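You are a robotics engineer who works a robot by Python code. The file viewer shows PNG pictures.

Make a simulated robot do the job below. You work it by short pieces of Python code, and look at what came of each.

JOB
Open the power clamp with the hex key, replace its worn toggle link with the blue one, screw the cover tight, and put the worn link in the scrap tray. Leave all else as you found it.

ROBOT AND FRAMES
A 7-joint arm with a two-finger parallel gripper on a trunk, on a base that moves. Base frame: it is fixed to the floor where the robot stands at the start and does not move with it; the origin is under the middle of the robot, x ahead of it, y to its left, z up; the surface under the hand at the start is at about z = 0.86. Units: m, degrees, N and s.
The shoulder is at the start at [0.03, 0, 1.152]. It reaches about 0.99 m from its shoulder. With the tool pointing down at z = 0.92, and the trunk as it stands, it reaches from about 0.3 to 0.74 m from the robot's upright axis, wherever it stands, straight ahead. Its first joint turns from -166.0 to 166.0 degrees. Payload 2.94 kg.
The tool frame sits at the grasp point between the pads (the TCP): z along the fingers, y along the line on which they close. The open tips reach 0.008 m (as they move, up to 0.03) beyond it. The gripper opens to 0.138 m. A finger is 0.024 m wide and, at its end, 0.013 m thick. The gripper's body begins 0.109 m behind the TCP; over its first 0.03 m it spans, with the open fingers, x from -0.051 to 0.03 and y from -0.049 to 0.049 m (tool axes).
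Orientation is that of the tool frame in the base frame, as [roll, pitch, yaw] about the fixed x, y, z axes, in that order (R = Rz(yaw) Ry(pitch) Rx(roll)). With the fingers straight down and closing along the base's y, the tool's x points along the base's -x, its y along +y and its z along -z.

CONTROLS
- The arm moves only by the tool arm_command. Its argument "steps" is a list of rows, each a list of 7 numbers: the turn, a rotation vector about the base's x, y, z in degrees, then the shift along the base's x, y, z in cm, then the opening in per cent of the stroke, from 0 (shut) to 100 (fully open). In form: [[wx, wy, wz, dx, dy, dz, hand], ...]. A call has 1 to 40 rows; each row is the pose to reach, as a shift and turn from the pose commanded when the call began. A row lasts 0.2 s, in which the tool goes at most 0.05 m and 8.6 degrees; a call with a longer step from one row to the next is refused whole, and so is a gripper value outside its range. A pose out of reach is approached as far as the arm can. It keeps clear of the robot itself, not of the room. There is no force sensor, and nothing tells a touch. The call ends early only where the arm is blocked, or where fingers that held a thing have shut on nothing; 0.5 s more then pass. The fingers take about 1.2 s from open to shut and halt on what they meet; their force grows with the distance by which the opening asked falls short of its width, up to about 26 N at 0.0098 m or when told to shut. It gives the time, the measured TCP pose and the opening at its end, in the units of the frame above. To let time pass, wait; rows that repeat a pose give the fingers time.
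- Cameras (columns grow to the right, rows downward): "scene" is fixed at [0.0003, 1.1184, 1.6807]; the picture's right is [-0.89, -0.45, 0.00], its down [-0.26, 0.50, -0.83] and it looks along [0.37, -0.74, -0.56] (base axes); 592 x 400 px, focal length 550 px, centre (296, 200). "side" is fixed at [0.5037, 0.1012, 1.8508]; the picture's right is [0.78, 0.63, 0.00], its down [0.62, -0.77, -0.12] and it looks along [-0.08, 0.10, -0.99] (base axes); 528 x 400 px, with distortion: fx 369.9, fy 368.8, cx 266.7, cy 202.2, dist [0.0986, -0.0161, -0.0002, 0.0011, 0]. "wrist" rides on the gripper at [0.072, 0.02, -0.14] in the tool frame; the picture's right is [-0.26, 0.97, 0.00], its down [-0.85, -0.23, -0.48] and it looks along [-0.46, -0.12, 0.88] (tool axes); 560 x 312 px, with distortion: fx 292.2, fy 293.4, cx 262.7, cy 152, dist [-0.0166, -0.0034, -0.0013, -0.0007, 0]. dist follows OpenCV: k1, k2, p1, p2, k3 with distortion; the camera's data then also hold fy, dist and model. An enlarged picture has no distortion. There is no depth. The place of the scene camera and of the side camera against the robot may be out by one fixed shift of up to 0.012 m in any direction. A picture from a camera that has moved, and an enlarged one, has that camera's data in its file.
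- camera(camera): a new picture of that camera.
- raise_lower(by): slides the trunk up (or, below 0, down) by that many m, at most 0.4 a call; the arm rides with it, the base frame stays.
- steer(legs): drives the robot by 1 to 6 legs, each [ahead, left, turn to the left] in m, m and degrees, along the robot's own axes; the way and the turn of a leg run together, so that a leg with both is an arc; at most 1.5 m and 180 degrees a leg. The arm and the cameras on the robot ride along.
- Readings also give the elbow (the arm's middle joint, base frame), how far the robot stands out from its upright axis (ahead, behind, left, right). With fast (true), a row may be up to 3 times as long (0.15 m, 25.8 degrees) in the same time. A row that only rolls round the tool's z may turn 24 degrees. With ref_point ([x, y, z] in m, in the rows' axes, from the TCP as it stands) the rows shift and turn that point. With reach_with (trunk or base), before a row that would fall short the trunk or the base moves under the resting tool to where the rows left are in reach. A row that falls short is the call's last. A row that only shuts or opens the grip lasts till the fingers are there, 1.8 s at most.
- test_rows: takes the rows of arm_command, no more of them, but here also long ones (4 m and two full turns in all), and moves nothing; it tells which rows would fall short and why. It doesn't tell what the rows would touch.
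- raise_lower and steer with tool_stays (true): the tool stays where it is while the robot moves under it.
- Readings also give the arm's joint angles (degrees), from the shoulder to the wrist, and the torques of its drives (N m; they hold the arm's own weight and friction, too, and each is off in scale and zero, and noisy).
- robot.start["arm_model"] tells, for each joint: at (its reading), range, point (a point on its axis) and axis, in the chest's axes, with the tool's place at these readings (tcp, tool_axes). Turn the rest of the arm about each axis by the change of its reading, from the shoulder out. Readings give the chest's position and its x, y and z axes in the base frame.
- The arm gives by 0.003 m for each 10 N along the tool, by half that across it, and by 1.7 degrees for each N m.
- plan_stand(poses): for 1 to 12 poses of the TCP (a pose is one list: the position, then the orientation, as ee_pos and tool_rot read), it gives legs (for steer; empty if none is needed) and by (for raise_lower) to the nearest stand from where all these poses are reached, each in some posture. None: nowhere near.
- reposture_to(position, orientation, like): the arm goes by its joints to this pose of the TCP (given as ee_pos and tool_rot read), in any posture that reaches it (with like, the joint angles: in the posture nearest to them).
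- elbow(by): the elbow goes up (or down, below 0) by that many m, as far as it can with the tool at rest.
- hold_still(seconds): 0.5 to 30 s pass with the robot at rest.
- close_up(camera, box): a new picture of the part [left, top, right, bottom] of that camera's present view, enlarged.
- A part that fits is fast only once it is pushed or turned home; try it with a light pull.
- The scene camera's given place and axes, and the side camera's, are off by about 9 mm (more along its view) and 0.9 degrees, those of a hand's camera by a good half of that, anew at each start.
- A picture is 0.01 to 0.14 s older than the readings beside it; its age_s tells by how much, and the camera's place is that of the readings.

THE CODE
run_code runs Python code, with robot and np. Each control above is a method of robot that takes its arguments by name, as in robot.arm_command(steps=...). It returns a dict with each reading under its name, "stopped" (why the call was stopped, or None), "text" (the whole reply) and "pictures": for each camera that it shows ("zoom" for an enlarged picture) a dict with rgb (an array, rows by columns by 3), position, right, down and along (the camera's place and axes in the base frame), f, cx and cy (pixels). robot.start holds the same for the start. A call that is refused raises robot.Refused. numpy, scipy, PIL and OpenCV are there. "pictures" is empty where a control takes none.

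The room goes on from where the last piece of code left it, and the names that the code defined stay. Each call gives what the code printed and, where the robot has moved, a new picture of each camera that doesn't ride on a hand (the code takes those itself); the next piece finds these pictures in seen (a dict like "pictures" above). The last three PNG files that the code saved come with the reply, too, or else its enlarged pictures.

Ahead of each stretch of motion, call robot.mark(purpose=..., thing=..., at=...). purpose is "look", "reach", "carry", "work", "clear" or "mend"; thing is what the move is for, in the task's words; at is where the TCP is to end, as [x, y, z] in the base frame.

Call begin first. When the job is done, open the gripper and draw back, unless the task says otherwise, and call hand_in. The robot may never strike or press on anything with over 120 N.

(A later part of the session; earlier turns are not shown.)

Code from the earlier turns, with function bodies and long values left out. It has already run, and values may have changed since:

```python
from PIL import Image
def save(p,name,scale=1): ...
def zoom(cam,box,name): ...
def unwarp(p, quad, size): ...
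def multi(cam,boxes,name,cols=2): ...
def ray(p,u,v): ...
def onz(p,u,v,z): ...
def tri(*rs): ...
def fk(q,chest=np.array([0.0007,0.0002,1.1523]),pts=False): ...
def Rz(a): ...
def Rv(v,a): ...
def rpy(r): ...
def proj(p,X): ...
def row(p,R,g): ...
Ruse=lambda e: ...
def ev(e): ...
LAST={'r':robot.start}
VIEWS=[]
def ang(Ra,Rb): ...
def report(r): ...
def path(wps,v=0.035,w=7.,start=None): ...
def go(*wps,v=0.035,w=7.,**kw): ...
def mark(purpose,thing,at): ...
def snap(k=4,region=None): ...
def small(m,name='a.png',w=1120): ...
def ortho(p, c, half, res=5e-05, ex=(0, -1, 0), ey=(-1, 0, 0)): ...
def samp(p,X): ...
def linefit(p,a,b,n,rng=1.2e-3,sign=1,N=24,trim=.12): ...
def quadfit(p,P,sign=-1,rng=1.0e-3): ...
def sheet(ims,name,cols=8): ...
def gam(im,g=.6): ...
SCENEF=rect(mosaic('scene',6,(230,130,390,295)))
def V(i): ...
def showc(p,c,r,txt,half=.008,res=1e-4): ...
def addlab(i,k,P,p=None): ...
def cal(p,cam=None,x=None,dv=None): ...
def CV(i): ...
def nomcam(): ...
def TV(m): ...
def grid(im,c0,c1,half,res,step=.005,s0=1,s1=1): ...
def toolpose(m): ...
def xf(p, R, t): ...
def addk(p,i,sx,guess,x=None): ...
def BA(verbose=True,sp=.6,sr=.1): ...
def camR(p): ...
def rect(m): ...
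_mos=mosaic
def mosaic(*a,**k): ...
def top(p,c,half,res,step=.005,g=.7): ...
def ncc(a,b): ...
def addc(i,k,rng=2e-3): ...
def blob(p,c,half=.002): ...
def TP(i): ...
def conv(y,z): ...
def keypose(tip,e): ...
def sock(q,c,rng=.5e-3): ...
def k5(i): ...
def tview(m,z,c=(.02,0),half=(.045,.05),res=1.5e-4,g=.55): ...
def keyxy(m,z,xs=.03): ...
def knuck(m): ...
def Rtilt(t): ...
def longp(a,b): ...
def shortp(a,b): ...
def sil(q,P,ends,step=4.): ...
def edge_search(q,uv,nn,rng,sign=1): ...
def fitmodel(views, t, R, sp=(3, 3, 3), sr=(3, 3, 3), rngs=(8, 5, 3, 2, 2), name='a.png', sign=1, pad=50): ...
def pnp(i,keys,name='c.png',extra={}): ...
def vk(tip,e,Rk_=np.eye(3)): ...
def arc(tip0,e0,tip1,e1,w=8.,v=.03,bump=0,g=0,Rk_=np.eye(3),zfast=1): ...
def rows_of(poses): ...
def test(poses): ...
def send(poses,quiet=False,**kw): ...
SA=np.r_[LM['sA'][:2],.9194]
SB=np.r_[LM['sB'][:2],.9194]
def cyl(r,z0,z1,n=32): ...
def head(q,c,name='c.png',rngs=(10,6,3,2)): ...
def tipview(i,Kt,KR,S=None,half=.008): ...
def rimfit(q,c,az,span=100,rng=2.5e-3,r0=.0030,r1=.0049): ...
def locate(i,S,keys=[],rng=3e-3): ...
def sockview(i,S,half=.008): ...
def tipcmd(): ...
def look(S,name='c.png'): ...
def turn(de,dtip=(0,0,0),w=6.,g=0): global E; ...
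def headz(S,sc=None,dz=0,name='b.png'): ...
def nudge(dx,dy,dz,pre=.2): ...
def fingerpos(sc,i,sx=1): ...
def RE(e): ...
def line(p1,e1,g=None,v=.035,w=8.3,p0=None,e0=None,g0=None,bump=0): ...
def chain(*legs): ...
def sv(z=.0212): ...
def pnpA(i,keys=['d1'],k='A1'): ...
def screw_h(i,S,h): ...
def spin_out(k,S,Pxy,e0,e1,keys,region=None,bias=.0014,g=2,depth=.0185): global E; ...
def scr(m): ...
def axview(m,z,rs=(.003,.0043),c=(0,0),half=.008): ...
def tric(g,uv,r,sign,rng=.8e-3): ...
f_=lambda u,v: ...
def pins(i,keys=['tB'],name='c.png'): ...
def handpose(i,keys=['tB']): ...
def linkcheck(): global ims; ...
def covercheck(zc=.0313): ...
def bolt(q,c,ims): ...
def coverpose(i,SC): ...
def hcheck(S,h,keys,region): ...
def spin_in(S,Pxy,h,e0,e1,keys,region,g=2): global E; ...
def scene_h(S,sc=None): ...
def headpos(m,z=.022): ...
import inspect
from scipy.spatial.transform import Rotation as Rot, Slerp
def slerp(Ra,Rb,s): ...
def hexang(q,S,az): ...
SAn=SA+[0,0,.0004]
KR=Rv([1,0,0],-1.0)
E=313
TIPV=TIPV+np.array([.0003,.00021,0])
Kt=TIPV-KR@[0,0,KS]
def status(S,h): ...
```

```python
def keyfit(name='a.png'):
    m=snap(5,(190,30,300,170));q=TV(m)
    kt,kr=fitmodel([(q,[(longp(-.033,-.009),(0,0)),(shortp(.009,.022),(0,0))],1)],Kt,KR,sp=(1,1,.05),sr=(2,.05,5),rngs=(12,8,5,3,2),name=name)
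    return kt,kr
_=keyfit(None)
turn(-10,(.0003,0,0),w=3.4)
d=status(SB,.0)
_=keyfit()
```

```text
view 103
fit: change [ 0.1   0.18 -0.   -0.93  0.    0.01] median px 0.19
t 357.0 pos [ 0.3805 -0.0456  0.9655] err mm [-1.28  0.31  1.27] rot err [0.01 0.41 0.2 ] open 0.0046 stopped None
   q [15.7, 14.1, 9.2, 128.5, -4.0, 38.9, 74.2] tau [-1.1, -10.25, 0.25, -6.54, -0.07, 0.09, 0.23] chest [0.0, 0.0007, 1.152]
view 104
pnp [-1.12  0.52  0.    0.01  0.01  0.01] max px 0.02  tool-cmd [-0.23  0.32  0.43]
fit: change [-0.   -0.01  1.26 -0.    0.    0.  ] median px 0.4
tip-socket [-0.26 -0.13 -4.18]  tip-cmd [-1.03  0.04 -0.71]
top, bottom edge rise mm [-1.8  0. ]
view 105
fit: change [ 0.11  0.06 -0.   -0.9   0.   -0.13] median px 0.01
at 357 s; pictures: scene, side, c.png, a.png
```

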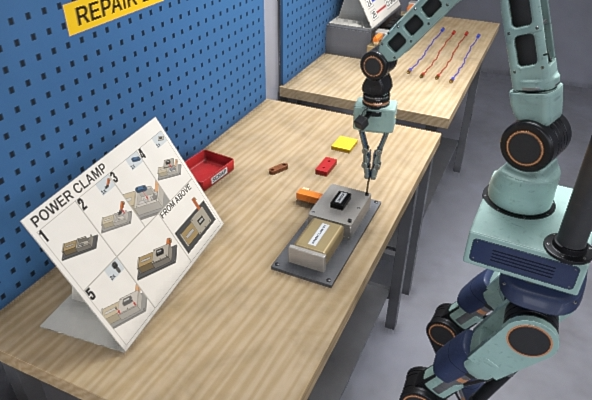

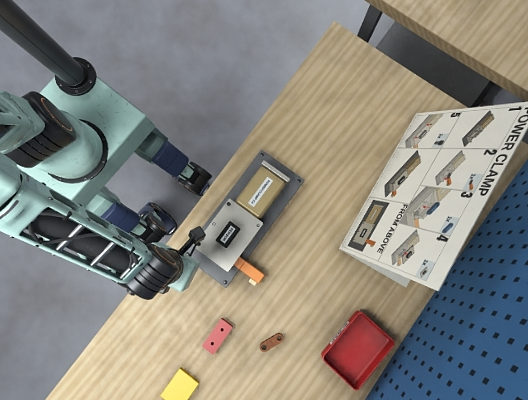

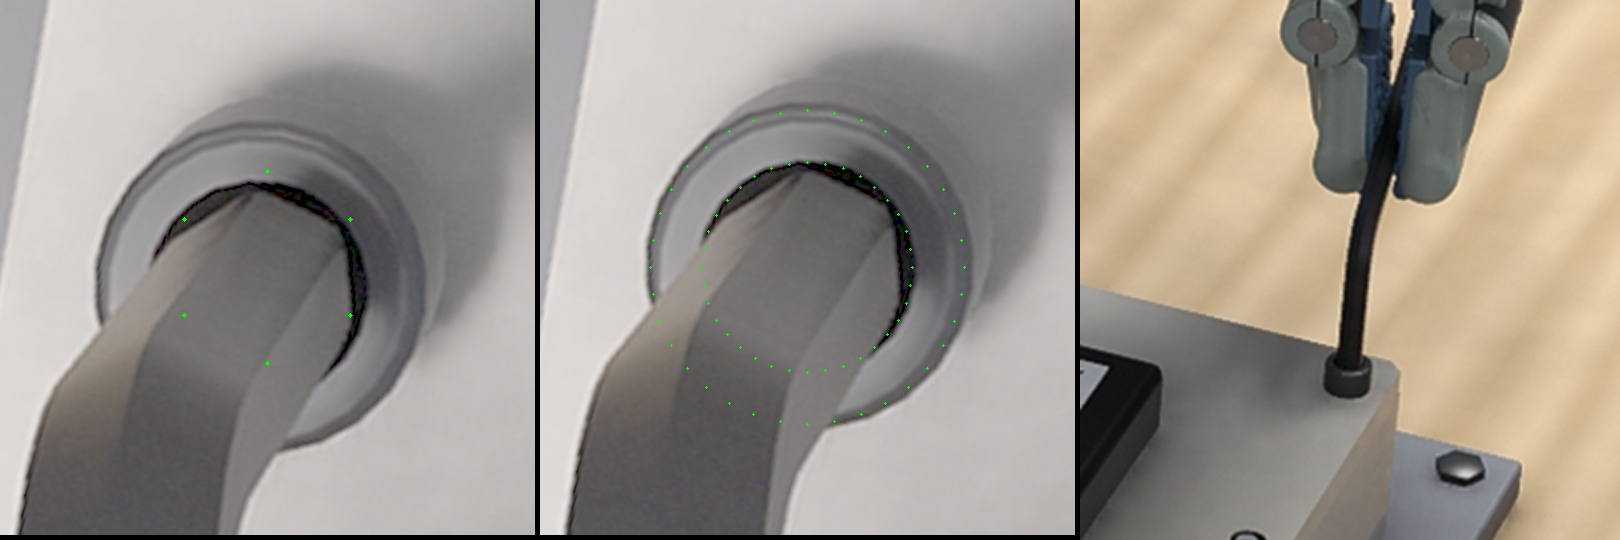

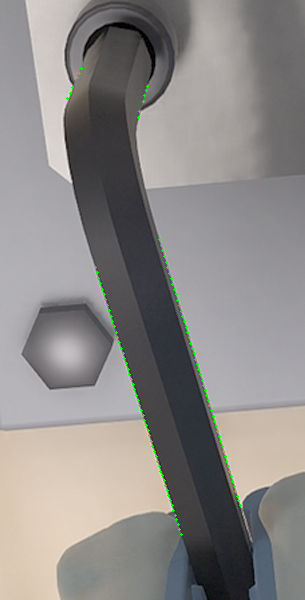

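```python
def load():
    r=LAST['r'];kt,kr=keyfit();yaw=np.degrees(Rot.from_matrix(KR.T@kr).as_rotvec())[2]
    print('E',E,'tau7',r['joint torques'][6],'key yaw',round(yaw,2),'open',r['opening']);return r['joint torques'][6],yaw
for k in range(4):
    turn(-10,(0,0,0),w=5)
    tq,yw=load()
    if tq>.33 or abs(yw)>.5: break
d=status(SB,.0)
```

```text
t 357.9 pos [ 0.3736 -0.0473  0.965 ] err mm [-0.11 -0.32  0.77] rot err [ 0.  -0.1  0.2] open 0.0046 stopped None
   q [14.5, 12.9, 7.3, 130.3, -2.8, 37.9, 82.7] tau [0.35, -9.52, -0.26, -6.54, -0.12, -0.02, 0.23] chest [-0.0001, 0.0009, 1.152]
view 106
fit: change [ 0.23 -0.1  -0.   -0.57  0.   -0.34] median px 0.02
E 92 tau7 0.23 key yaw -0.34 open 0.0046
t 358.9 pos [ 0.3647 -0.047   0.9646] err mm [-0.87 -0.36  0.37] rot err [-0.09  0.11  0.3 ] open 0.0046 stopped None
   q [13.1, 11.8, 5.6, 131.7, -2.0, 37.5, 91.7] tau [-0.18, -10.1, -1.01, -5.53, -0.27, 0.39, 0.31] chest [0.0001, 0.0009, 1.152]
view 107
fit: change [ 0.11 -0.29 -0.   -0.78  0.   -0.58] median px 0.02
E 82 tau7 0.31 key yaw -0.58 open 0.0046
view 108
pnp [-0.48 -0.2   0.1  -0.    0.01  0.01] max px 0.01  tool-cmd [0.03 0.31 0.22]
fit: change [-0.01 -0.01  0.5   0.   -0.    0.  ] median px 0.65
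tip-socket [ 0.34 -0.07 -3.93]  tip-cmd [-0.43  0.1  -0.45]
top, bottom edge rise mm [-1.55  0.  ]
at 359 s; pictures: scene, side, a.png, c.png
```

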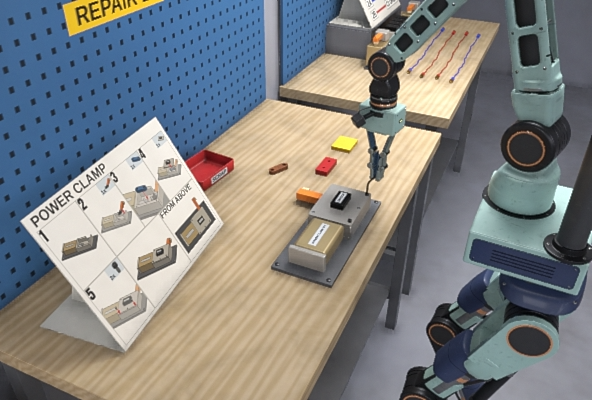

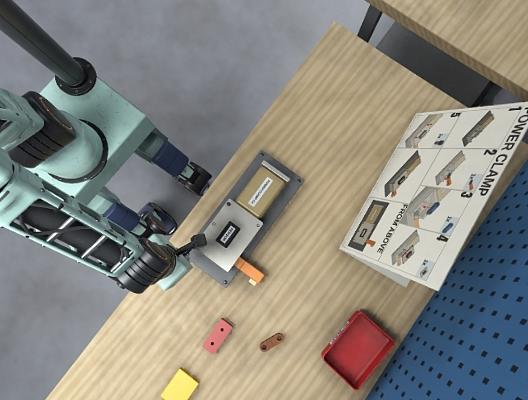

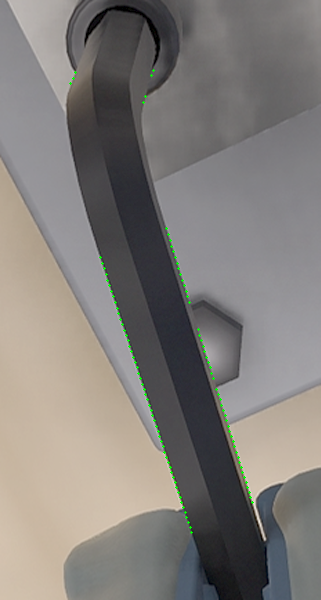

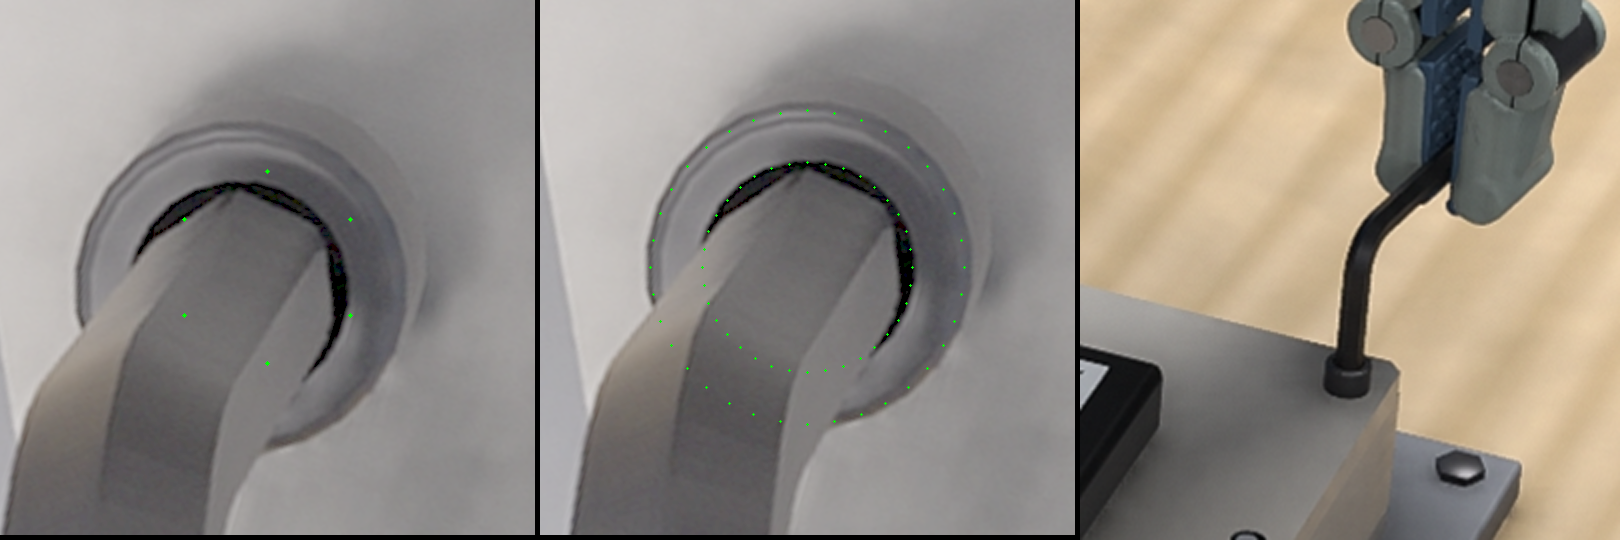

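```python
for j in range(0,60):
    p,R=VIEWS[j]['cmd'];tp=p+R@TIPV
    for nm,S in(('A',SA),('B',SB)):
        if np.linalg.norm(tp-S)<.012:
            r=VIEWS[j]['read'];print(j,nm,round(np.degrees(np.arctan2(R[1,0],R[0,0]))%360,1),np.round((tp-S)*1e3,1),r['joint torques'][4:],r['opening'],VIEWS[j]['rgb'].shape)
z=robot.close_up(camera='scene',box=[20,110,230,360]);Image.fromarray(z['pictures']['zoom']['rgb']).save('a.png')
m=mosaic('scene',6,(60,235,190,340));Image.fromarray(m['rgb']).save('b.png')
m=mosaic('side',6,(335,105,520,295));Image.fromarray(np.rot90(m['rgb'],1)).save('c.png')
```

```text
21 B 62.3 [-0.  -0.1  5.8] [-0.11, 0.1, 0.09] 0.0048 (1248, 2240, 3)
22 B 62.3 [-1.5  0.6  0.7] [0.0, 0.21, 0.11] 0.0048 (312, 558, 3)
23 B 62.3 [-0.8  0.6 -1.1] [0.06, 0.03, 0.11] 0.0048 (312, 558, 3)
24 B 62.3 [-0.9  0.1 -2.6] [-0.1, 0.02, 0.16] 0.0048 (312, 558, 3)
25 B 62.3 [-0.9  0.1 -5. ] [-0.22, 0.19, 0.09] 0.0048 (312, 558, 3)
26 B 78.3 [-1.  0. -5.] [-0.14, 0.05, 0.14] 0.0048 (312, 558, 3)
27 B 78.3 [-1.  0. -5.] [-0.14, 0.05, 0.14] 0.0048 (880, 800, 3)
28 B 102.3 [-0.9 -0.1 -5. ] [0.01, 0.56, 0.11] 0.0048 (312, 558, 3)
29 B 202.3 [-0.3 -0.8 -4.7] [-0.48, 0.49, 0.08] 0.0048 (312, 558, 3)
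30 B 7.3 [ 0.   0.3 -4.3] [-0.04, -0.28, 0.14] 0.0048 (312, 558, 3)
31 A 122.3 [-0.9  0.   0.8] [-0.08, 0.05, 0.13] 0.0048 (312, 558, 3)
32 A 122.3 [ 0.5  0.7 -0.4] [-0.11, 0.18, 0.19] 0.0048 (312, 558, 3)
33 A 122.3 [ 0.3  1.2 -1.7] [0.19, -0.03, 0.14] 0.0048 (312, 558, 3)
34 A 122.3 [ 0.3  1.1 -3.9] [0.43, 0.31, 0.2] 0.0048 (312, 558, 3)
35 A 131.3 [ 0.2  1.1 -3.9] [0.59, 0.03, 0.18] 0.0048 (312, 558, 3)
36 A 302.3 [ 0.2  0.  -3.5] [0.19, 0.06, 0.14] 0.0048 (312, 558, 3)
at 359 s; pictures: a.png, b.png, c.png
```

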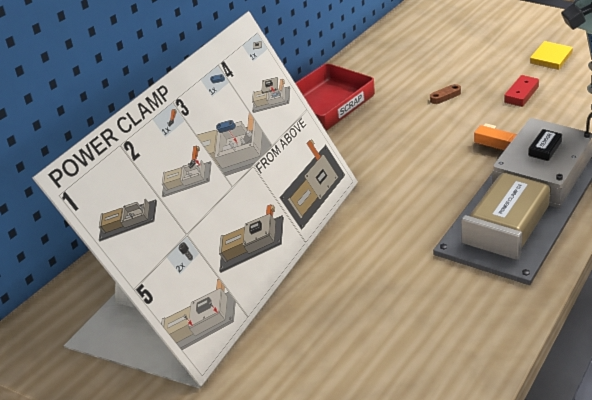

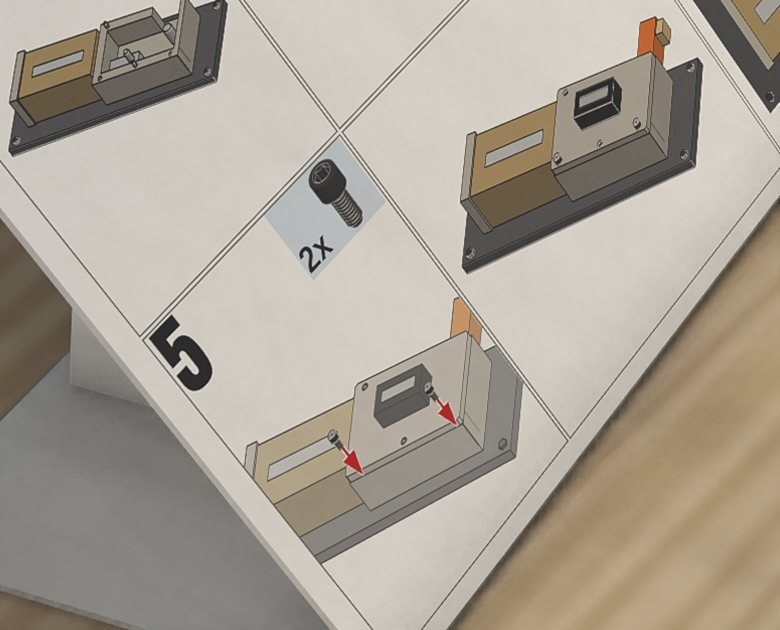

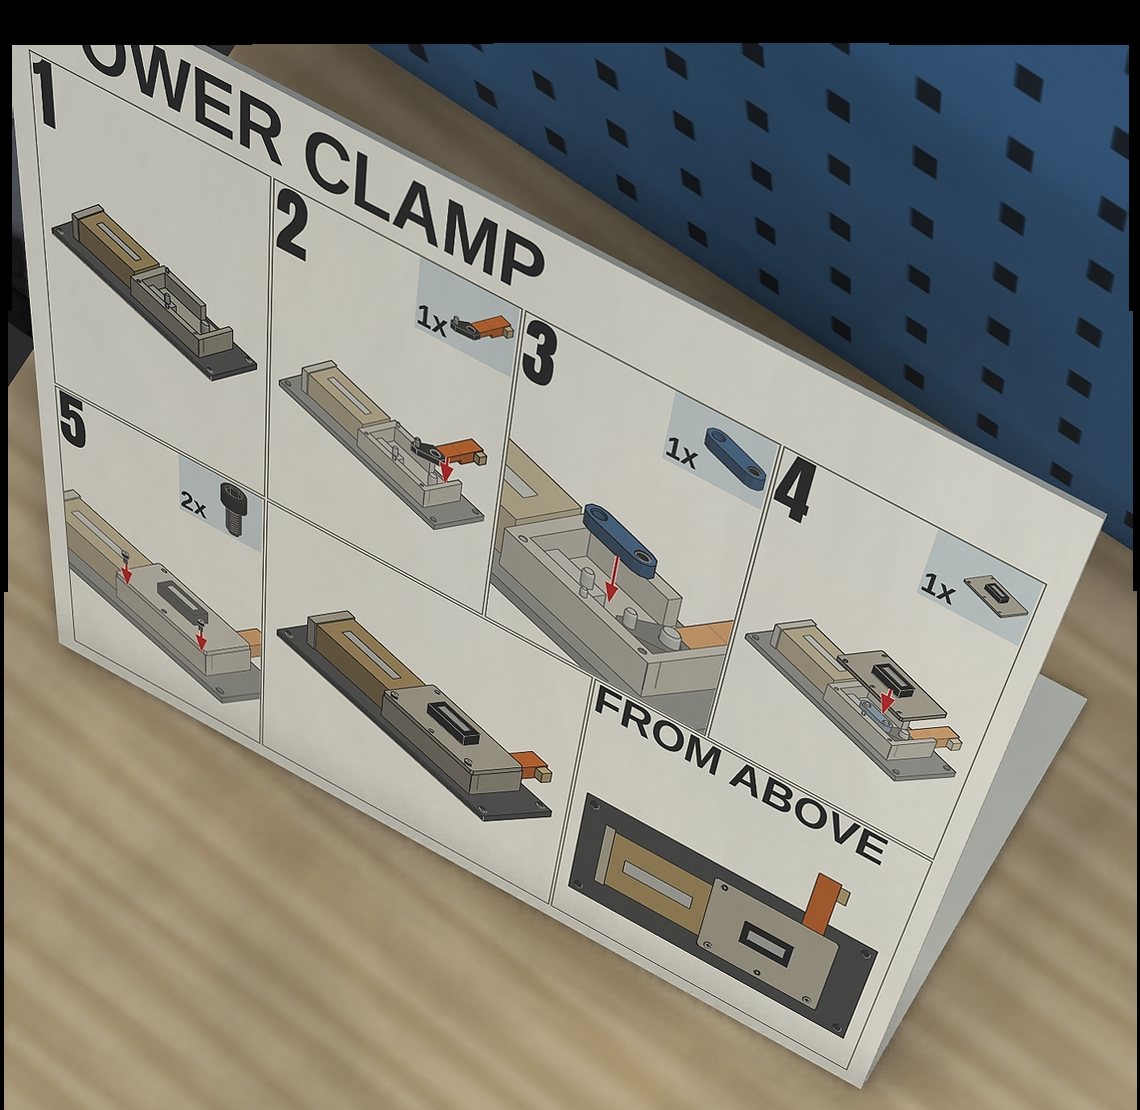

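```python
kt,kr=fitmodel([(TV(27),[(longp(-.033,-.009),(0,0)),(shortp(.009,.022),(0,0))],1)],Kt,KR,sp=(1,1,.05),sr=(2,.05,5),rngs=(12,8,5,3,2),name=None)
for k in range(3):
    turn(-8,(-.0001,0,0),w=4)
    tq,yw=load()
    if tq>.6 or abs(yw)>1.6: break
d=status(SB,.0)
```

```text
fit: change [-0.    0.11 -0.   -2.38 -0.    0.09] median px 0.04
t 359.6 pos [ 0.3563 -0.0467  0.9651] err mm [-2.78 -1.35  0.87] rot err [-0.12 -0.07  0.1 ] open 0.0046 stopped None
   q [11.9, 10.9, 4.3, 132.9, -1.2, 37.1, 99.1] tau [-1.01, -9.75, 0.12, -4.76, 0.22, 0.77, 0.36] chest [0.0002, 0.0006, 1.152]
view 109
fit: change [-0.93 -0.31 -0.   -1.3  -0.   -0.62] median px 0.03
E 74 tau7 0.36 key yaw -0.62 open 0.0046
t 360.2 pos [ 0.3528 -0.0434  0.9649] err mm [-0.03 -0.21  0.67] rot err [-0.26 -0.1   0.6 ] open 0.0046 stopped None
   q [10.7, 10.1, 3.2, 134.0, -0.7, 36.8, 106.4] tau [-0.59, -8.19, -0.27, -5.08, 0.52, 0.94, 0.38] chest [0.0002, 0.0007, 1.152]
view 110
fit: change [-1.11 -0.37  0.   -1.28 -0.   -0.69] median px 0.02
E 66 tau7 0.38 key yaw -0.69 open 0.0046
t 361.0 pos [ 0.3468 -0.0412  0.9646] err mm [-0.15 -1.02  0.37] rot err [-0.19 -0.12  0.6 ] open 0.0053 stopped None
   q [9.6, 9.3, 2.1, 135.1, -0.1, 36.4, 114.0] tau [-0.42, -8.07, -0.7, -5.08, 0.22, 0.9, 0.48] chest [0.0002, 0.0007, 1.152]
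view 111
fit: change [-0.92 -0.55 -0.   -1.15 -0.   -0.92] median px 0.05
E 58 tau7 0.48 key yaw -0.92 open 0.0053
view 112
pnp [-1.64  2.04  0.15  0.03  0.02  0.03] max px 0.04  tool-cmd [ 0.54 -0.2  -0.33]
fit: change [-0.01 -0.01 -0.53  0.   -0.   -0.  ] median px 0.79
tip-socket [ 0.65 -0.22 -3.43]  tip-cmd [ 0.18 -0.06  0.04]
top, bottom edge rise mm [-2.05 -0.05]
at 361 s; pictures: scene, side, a.png, c.png
```

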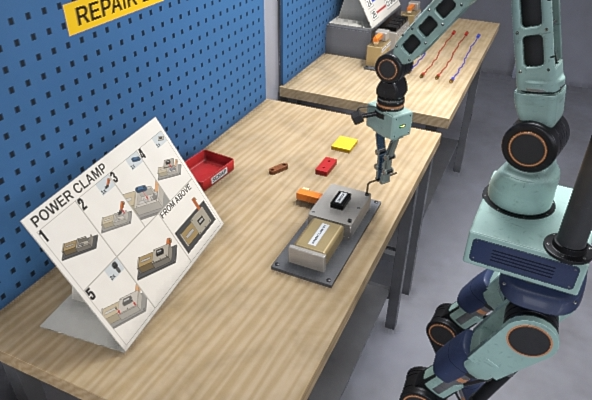

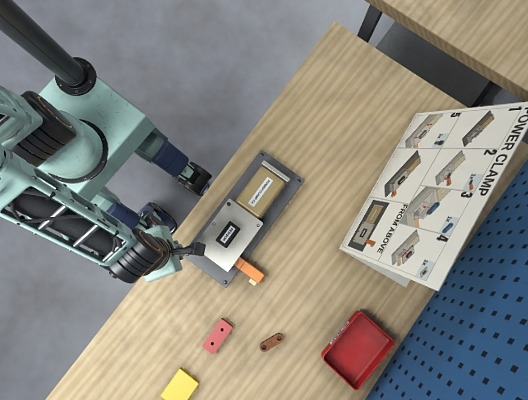

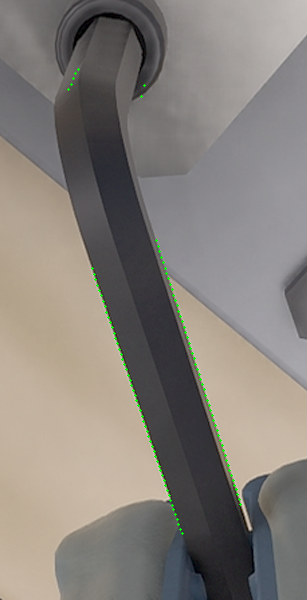

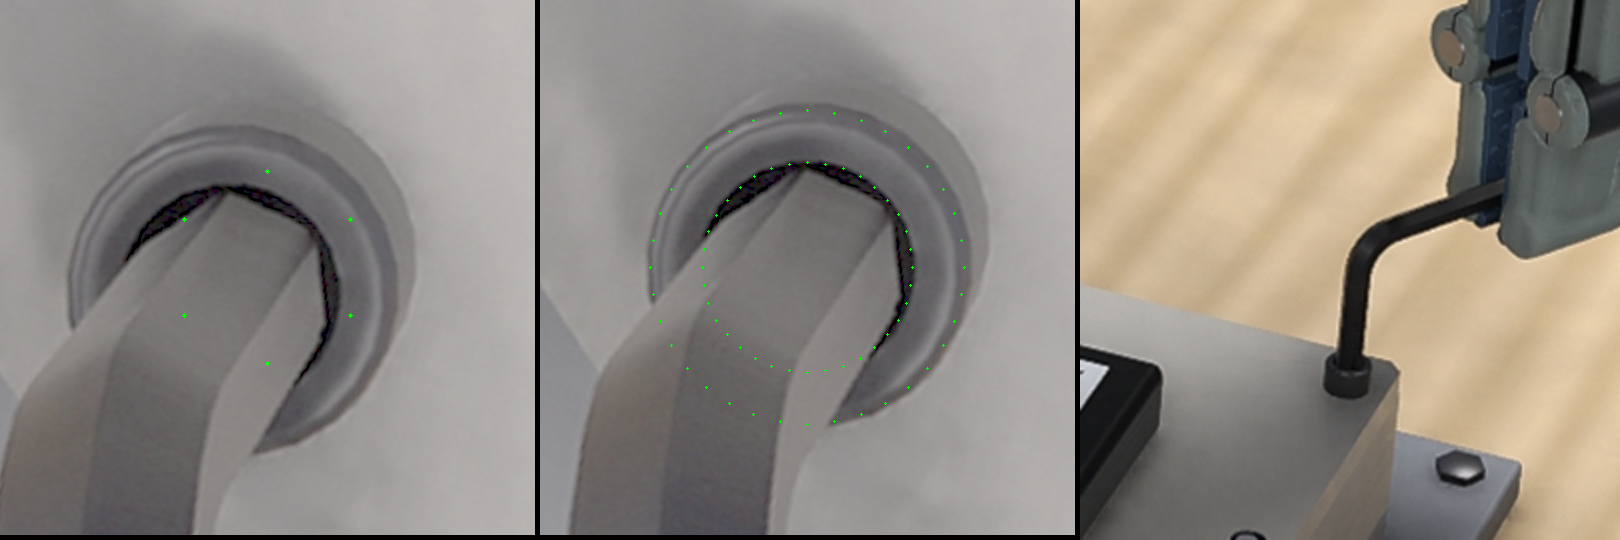

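```python
from scipy.ndimage import shift as ndshift
def headpatch(sc,S,dz=0,dx=0):
    q=cal(sc);h=(S-q['position'])*[1,1,0];h/=np.linalg.norm(h);ex=np.cross(h,[0,0,1])
    return ortho(q,S+[0,0,dz]+ex*dx,(.016,.016),5e-5,ex,(0,0,-1)).astype(float)
def scs(S,n=6):
    u,v=proj(cal(robot.start['pictures']['scene'],'scene'),S+[0,0,.01])
    return [mosaic('scene',6,(int(u-49),int(v-33),int(u+49),int(v+33))) for _ in range(n)]
now=scs(SB)
A0=headpatch(SCENEF,SB);A1=np.mean([headpatch(s,SB) for s in now],0)
g=lambda a:np.clip((a/255)**.6*255,0,255).astype(np.uint8)
Image.fromarray(np.hstack([g(A0),g(A1),np.clip(128+(A1-A0)*2,0,255).astype(np.uint8)])).save('a.png')
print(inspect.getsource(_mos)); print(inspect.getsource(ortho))
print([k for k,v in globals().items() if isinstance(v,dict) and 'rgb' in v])
```

```text
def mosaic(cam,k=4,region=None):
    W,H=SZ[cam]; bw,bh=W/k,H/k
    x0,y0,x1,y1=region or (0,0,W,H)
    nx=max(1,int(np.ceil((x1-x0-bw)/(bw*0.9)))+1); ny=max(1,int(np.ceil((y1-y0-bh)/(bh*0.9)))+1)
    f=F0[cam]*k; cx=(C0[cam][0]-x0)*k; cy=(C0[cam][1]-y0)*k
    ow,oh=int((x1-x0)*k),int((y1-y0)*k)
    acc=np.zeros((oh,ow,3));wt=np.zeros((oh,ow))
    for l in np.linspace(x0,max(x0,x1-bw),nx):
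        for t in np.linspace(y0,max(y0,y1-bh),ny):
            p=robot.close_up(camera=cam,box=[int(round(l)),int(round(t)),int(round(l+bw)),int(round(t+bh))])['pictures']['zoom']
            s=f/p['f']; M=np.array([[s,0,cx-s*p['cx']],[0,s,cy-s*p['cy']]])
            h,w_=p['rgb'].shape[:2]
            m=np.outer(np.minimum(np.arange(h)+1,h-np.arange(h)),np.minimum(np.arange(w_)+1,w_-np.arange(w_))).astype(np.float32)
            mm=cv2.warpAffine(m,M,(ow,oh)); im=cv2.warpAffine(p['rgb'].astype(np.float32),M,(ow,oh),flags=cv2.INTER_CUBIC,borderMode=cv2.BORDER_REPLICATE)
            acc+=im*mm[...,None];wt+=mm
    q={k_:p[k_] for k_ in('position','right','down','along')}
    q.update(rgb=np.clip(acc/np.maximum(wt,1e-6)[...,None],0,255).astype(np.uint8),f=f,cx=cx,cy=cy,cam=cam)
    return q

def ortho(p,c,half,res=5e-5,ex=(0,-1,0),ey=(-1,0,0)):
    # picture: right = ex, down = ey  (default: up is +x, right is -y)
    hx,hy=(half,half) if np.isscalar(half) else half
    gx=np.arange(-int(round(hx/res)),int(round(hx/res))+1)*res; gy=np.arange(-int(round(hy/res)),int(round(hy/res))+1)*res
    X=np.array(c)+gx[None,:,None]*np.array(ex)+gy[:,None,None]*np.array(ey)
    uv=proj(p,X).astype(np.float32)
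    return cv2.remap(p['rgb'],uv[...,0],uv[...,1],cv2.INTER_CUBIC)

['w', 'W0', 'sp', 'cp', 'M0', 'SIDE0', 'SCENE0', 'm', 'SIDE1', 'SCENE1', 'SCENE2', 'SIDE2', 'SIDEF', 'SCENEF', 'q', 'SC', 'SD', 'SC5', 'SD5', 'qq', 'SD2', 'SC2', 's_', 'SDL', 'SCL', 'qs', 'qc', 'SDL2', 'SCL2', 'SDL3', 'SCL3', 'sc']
at 361 s; pictures: a.png
```

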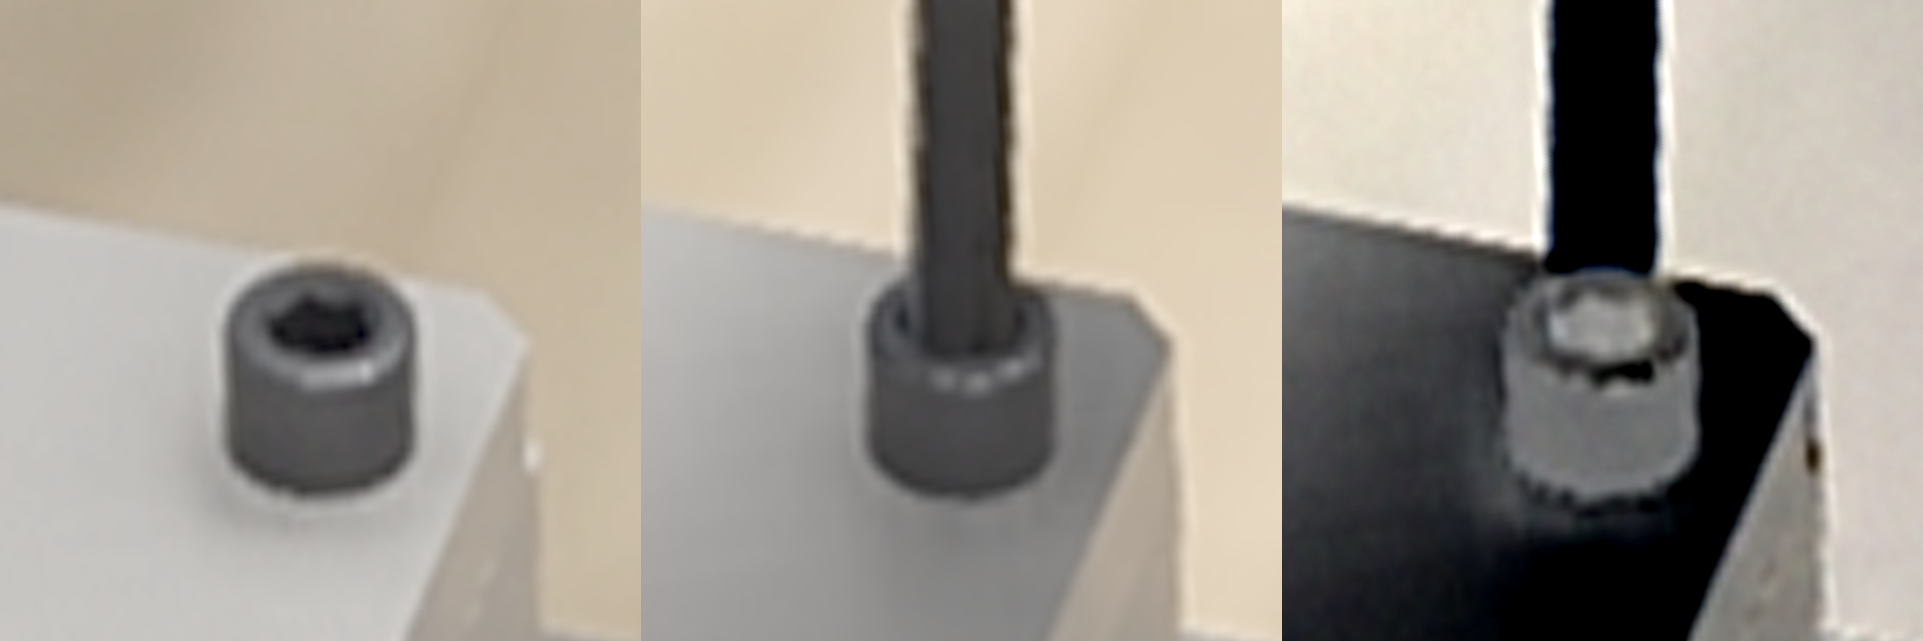

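```python
turn(5,(-.0002,0,0),w=2.5)
load()
d=status(SB,.0)
```

```text
t 362.0 pos [ 0.3497 -0.0421  0.9652] err mm [-0.62  0.05  0.97] rot err [ 0.18 -0.09  0.1 ] open 0.005 stopped None
   q [10.4, 9.8, 2.6, 134.6, 0.2, 36.6, 108.8] tau [-0.1, -8.89, -0.39, -6.25, -0.26, 0.23, 0.14] chest [0.0001, 0.0009, 1.152]
view 113
fit: change [ 0.8   0.11 -0.   -0.93  0.   -0.08] median px 0.01
E 63 tau7 0.14 key yaw -0.08 open 0.005
view 114
pnp [-1.14  0.13  0.2   0.    0.01  0.01] max px 0.01  tool-cmd [-0.1   0.17  0.36]
fit: change [-0.01 -0.01  0.51  0.   -0.    0.  ] median px 0.3
tip-socket [-0.06  0.1  -3.56]  tip-cmd [-0.33  0.26 -0.09]
top, bottom edge rise mm [-2.   -0.05]
at 362 s; pictures: scene, side, a.png, c.png
```

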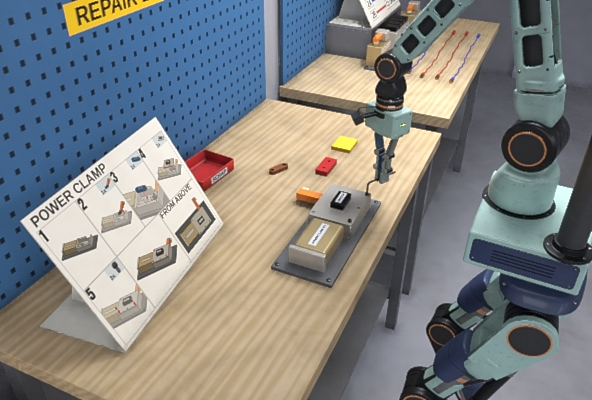

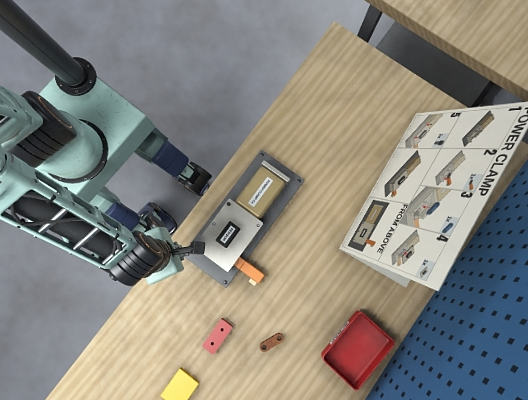

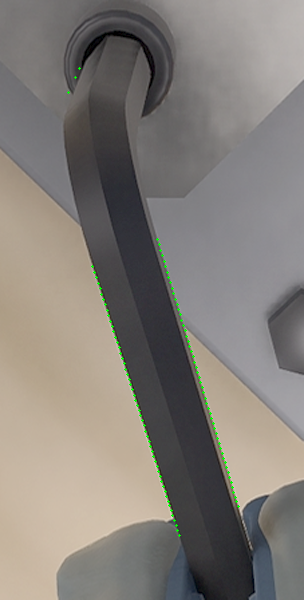

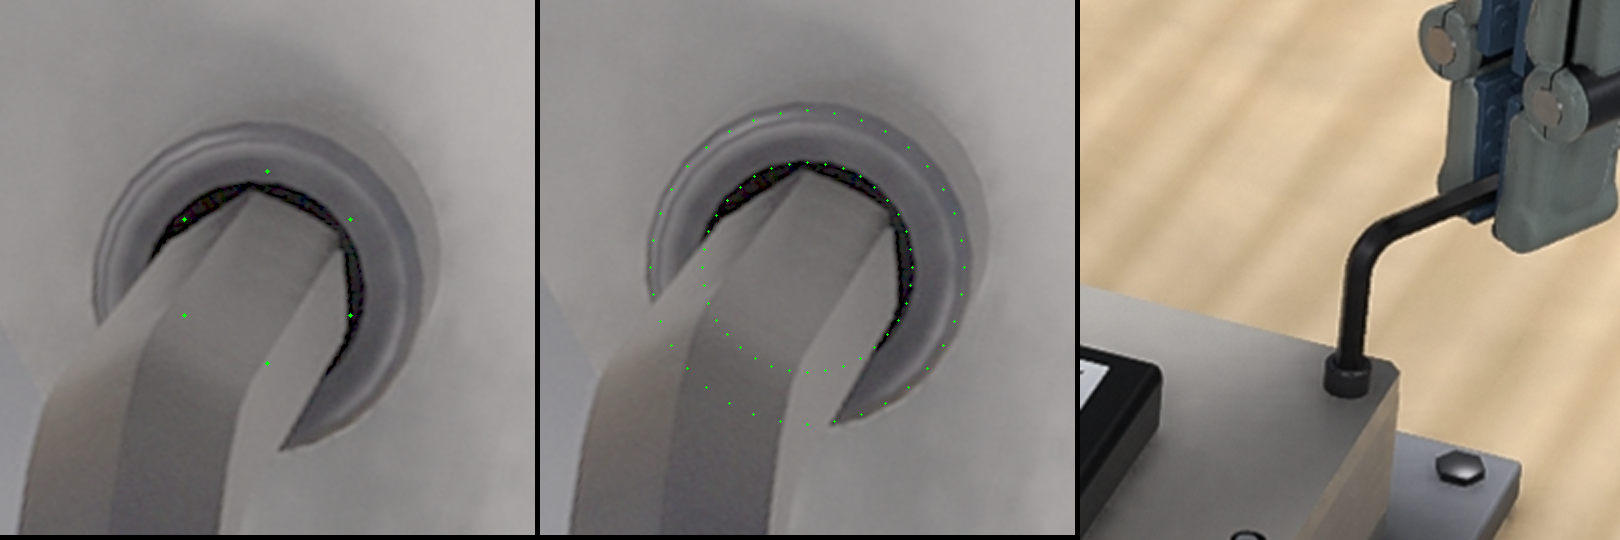

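```python
print(test(arc(tipcmd(),E,tipcmd(),14,w=6,Rk_=KR)))
for de in (-13,-8,-8,-8):
    turn(de,(0,0,0),w=4)
    tq,yw=load()
    if tq>.8 or abs(yw)>2.0: break
d=status(SB,-.0002)
```

```text
every row is in reach
True
t 363.0 pos [ 0.3423 -0.038   0.965 ] err mm [ 0.86 -1.59  0.77] rot err [-0.13 -0.15  0.8 ] open 0.0053 stopped None
   q [8.2, 8.6, 1.0, 136.1, 0.6, 36.1, 121.5] tau [-0.28, -7.11, -0.29, -4.16, 0.75, 0.92, 0.52] chest [0.0001, 0.0007, 1.1521]
view 115
fit: change [-0.64 -0.79 -0.   -1.05 -0.   -1.22] median px 0.03
E 50 tau7 0.52 key yaw -1.22 open 0.0053
t 363.8 pos [ 0.3376 -0.0328  0.965 ] err mm [ 0.9  -0.87  0.77] rot err [-0.07 -0.07  0.7 ] open 0.0053 stopped None
   q [6.7, 7.9, 0.2, 137.1, 0.8, 35.7, 130.1] tau [-1.18, -7.4, 0.02, -4.23, 0.82, 0.54, 0.65] chest [0.0, 0.0004, 1.152]
view 116
fit: change [-0.65 -1.08 -0.   -1.07 -0.   -1.56] median px 0.01
E 42 tau7 0.65 key yaw -1.56 open 0.0053
t 364.4 pos [ 0.3331 -0.0288  0.9647] err mm [ 0.47 -1.97  0.47] rot err [-0.16 -0.11  1.  ] open 0.0053 stopped None
   q [5.3, 7.2, -0.5, 138.0, 1.2, 35.3, 138.2] tau [-1.13, -6.59, 0.62, -3.11, 1.44, 0.85, 0.48] chest [0.0, 0.0004, 1.152]
view 117
fit: change [ 0.11 -1.08 -0.   -0.91  0.   -1.53] median px 0.01
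E 34 tau7 0.48 key yaw -1.53 open 0.0053
t 365.1 pos [ 0.3307 -0.0231  0.9652] err mm [ 1.38 -1.88  0.97] rot err [-0.04 -0.13  0.9 ] open 0.0057 stopped None
   q [4.0, 6.7, -1.1, 138.8, 1.5, 35.0, 146.6] tau [-1.71, -6.76, 1.05, -3.19, 1.57, 0.78, 0.66] chest [-0.0001, 0.0003, 1.152]
view 118
fit: change [-0.79 -1.58 -0.   -1.22 -0.   -2.18] median px 0.03
E 26 tau7 0.66 key yaw -2.18 open 0.0057
view 119
pnp [ 0.27  0.17 -0.05  0.   -0.    0.  ] max px 0.0  tool-cmd [ 1.35 -2.05  1.14]
fit: change [-0.01 -0.    0.51  0.   -0.   -0.  ] median px 1.02
tip-socket [ 1.13 -1.45 -2.64]  tip-cmd [ 0.86 -1.28  0.64]
top, bottom edge rise mm [-1.6  -0.05]
at 365 s; pictures: scene, side, a.png, c.png
```

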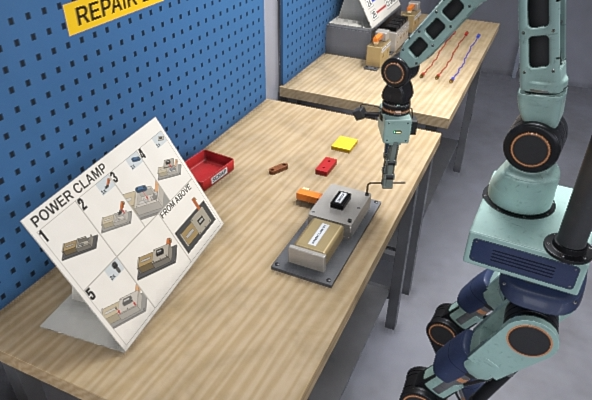

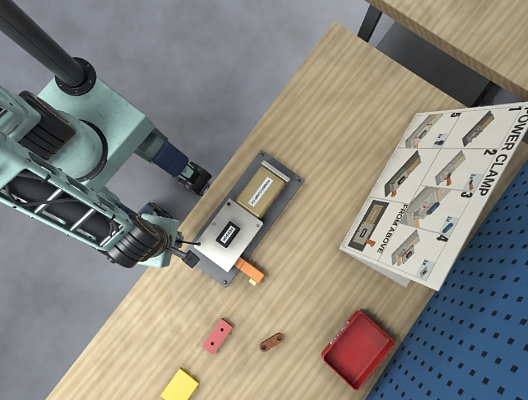

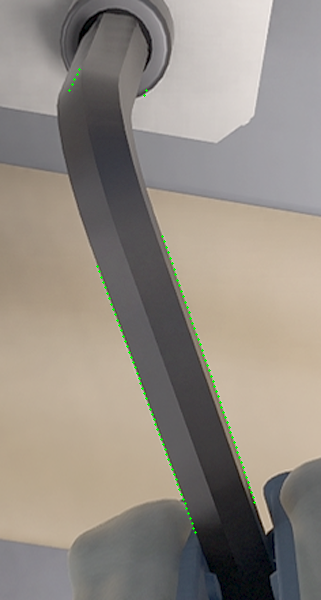

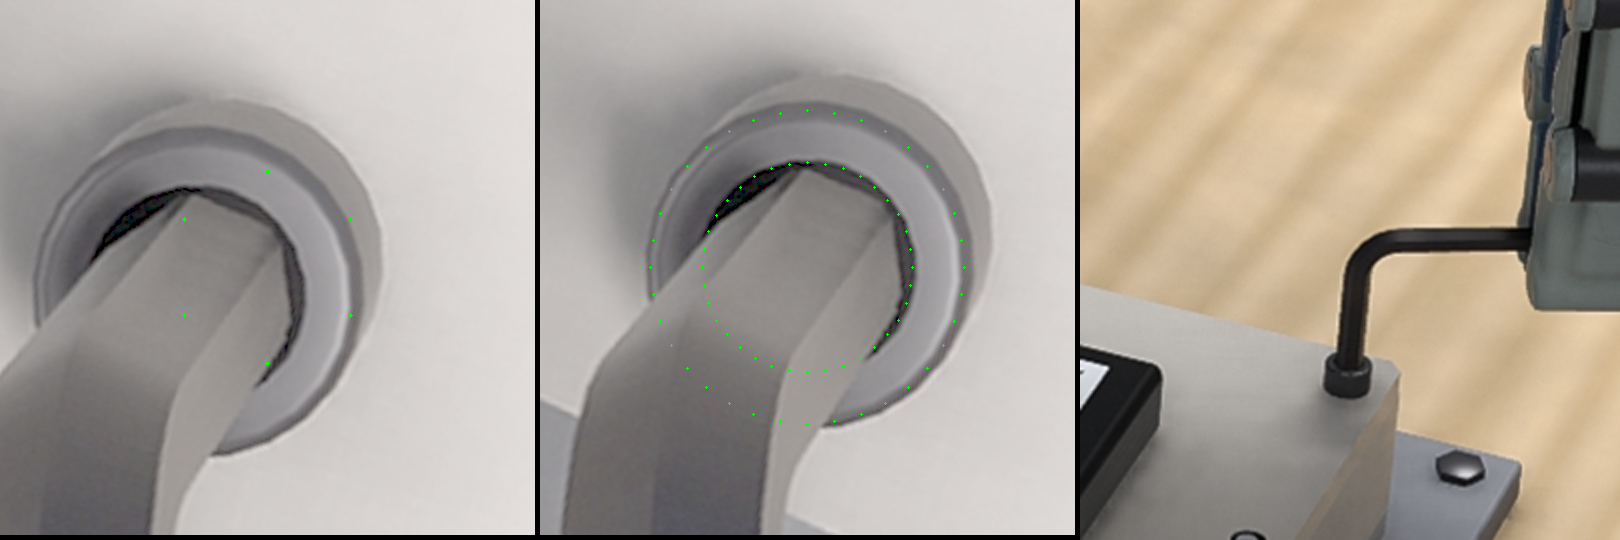

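```python
turn(6.5,(0,0,0),w=3.3)
load()
d=status(SB,-.0002)
```

```text
t 366.0 pos [ 0.3315 -0.0261  0.9651] err mm [-0.45 -0.28  0.87] rot err [ 0.33 -0.15 -0.4 ] open 0.0048 stopped None
   q [5.1, 7.1, -0.9, 138.3, 2.1, 35.3, 140.1] tau [-0.28, -6.72, -0.21, -4.67, -0.01, 0.41, 0.1] chest [-0.0002, 0.0009, 1.152]
view 120
fit: change [ 0.22  0.13 -0.   -0.92 -0.   -0.03] median px 0.02
E 32.5 tau7 0.1 key yaw -0.03 open 0.0048
view 121
pnp [-1.05  1.03  0.25  0.01  0.01  0.02] max px 0.02  tool-cmd [-0.13  0.07 -0.11]
fit: change [-0.02 -0.    0.21  0.    0.    0.  ] median px 0.39
tip-socket [ 0.11 -0.05 -3.55]  tip-cmd [-0.17  0.11 -0.28]
top, bottom edge rise mm [-2.05 -0.05]
at 366 s; pictures: scene, side, a.png, c.png
```

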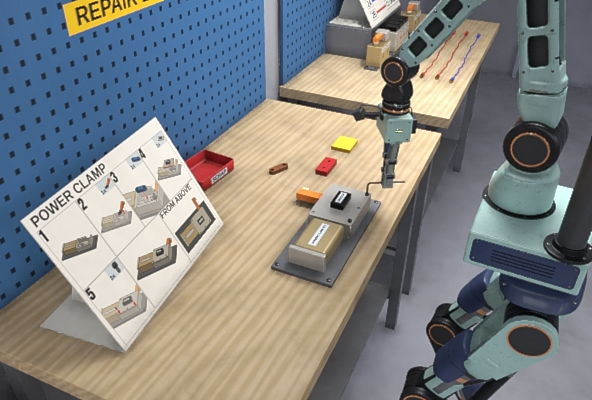

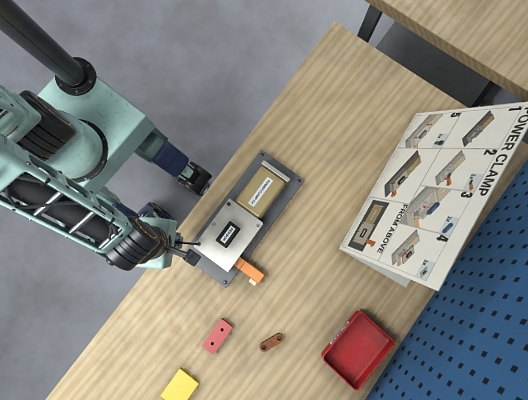

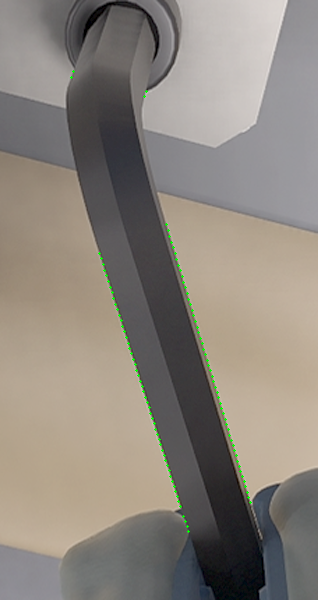

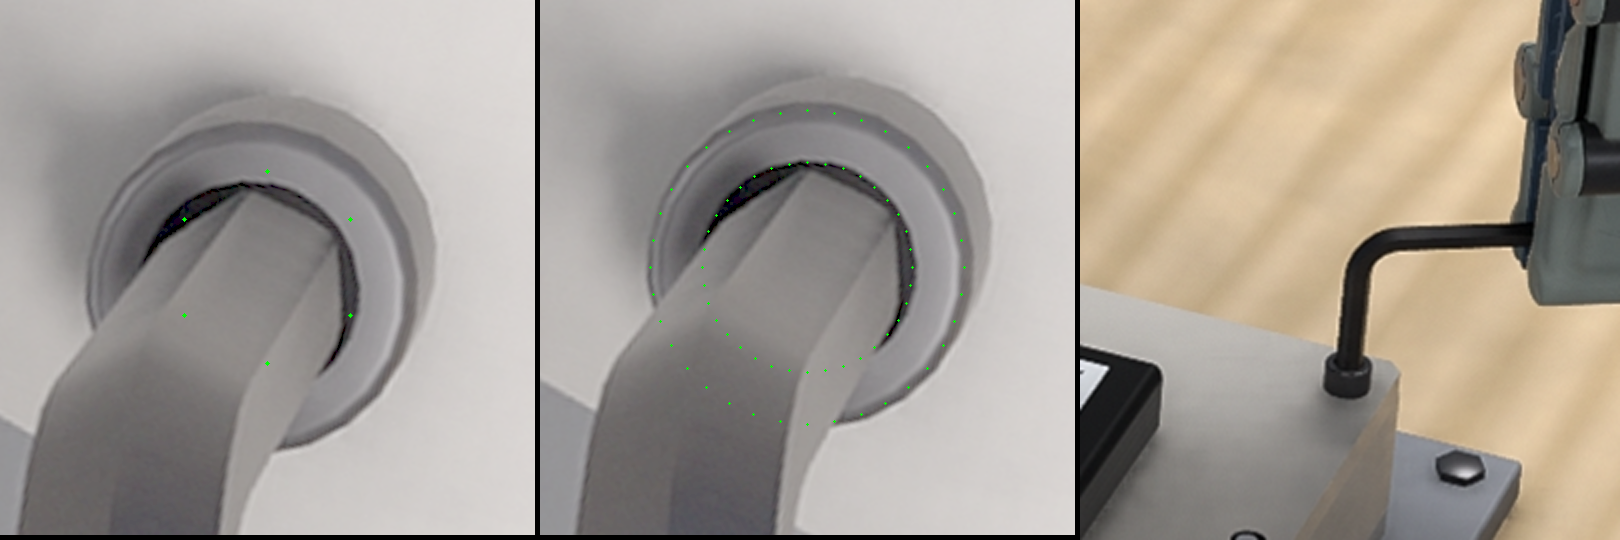

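```python
hov=SAn+[.0002,0,.003]
robot.mark(purpose='carry',thing='hex key to cover screw A',at=[float(x) for x in vk(hov,329,KR)[0]])
t0=tipcmd()
ps=arc(t0,E,t0+[0,0,.006],E,v=.003,Rk_=KR)+arc(t0+[0,0,.006],E,t0+[0,.003,.028],E+8,v=.012,Rk_=KR)
pa=ps[-1][0];pb=vk(hov+[0,-.003,.021],319,KR)[0]
for s in np.linspace(0,1,17)[1:]:
    ps.append((pa+(pb-pa)*s+[0,0,.006*np.sin(np.pi*s)],vk(hov,E+8+(319-E-8)*s,KR)[1],0))
ps+=arc(hov+[0,-.003,.021],319,hov+[0,0,.005],329,v=.009,Rk_=KR)+arc(hov+[0,0,.005],329,hov,329,v=.003,Rk_=KR)
print(len(ps),test(ps))
send(ps,fast=True);E=329
d=look(SAn);scene_h(SB);scene_h(SA);
```

```text
every row is in reach
24 True
t 371.0 pos [0.3258 0.1468 0.9728] err mm [-0.   -0.76  1.7 ] rot err [-0.17  0.1  -0.2 ] open 0.0048 stopped None
   q [4.4, 10.3, 32.6, 134.1, -8.4, 36.8, -114.5] tau [-1.08, -8.21, 0.69, -6.3, -0.07, -0.11, 0.18] chest [0.0001, 0.0007, 1.1523]
view 122
pnp [ 0.54  2.07  0.35  0.03 -0.01  0.03] max px 0.03  tool-cmd [ 0.22 -0.14  1.92]
fit: change [-0.   0.   1.5  0.   0.   0. ] median px 0.2
tip-socket [0.04 0.09 3.24]  tip-cmd [-0.16  0.09  0.24]
top, bottom edge rise mm [-0.25  0.5 ]
top, bottom edge rise mm [-1.6  0.4]
at 371 s; pictures: scene, side, c.png
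```

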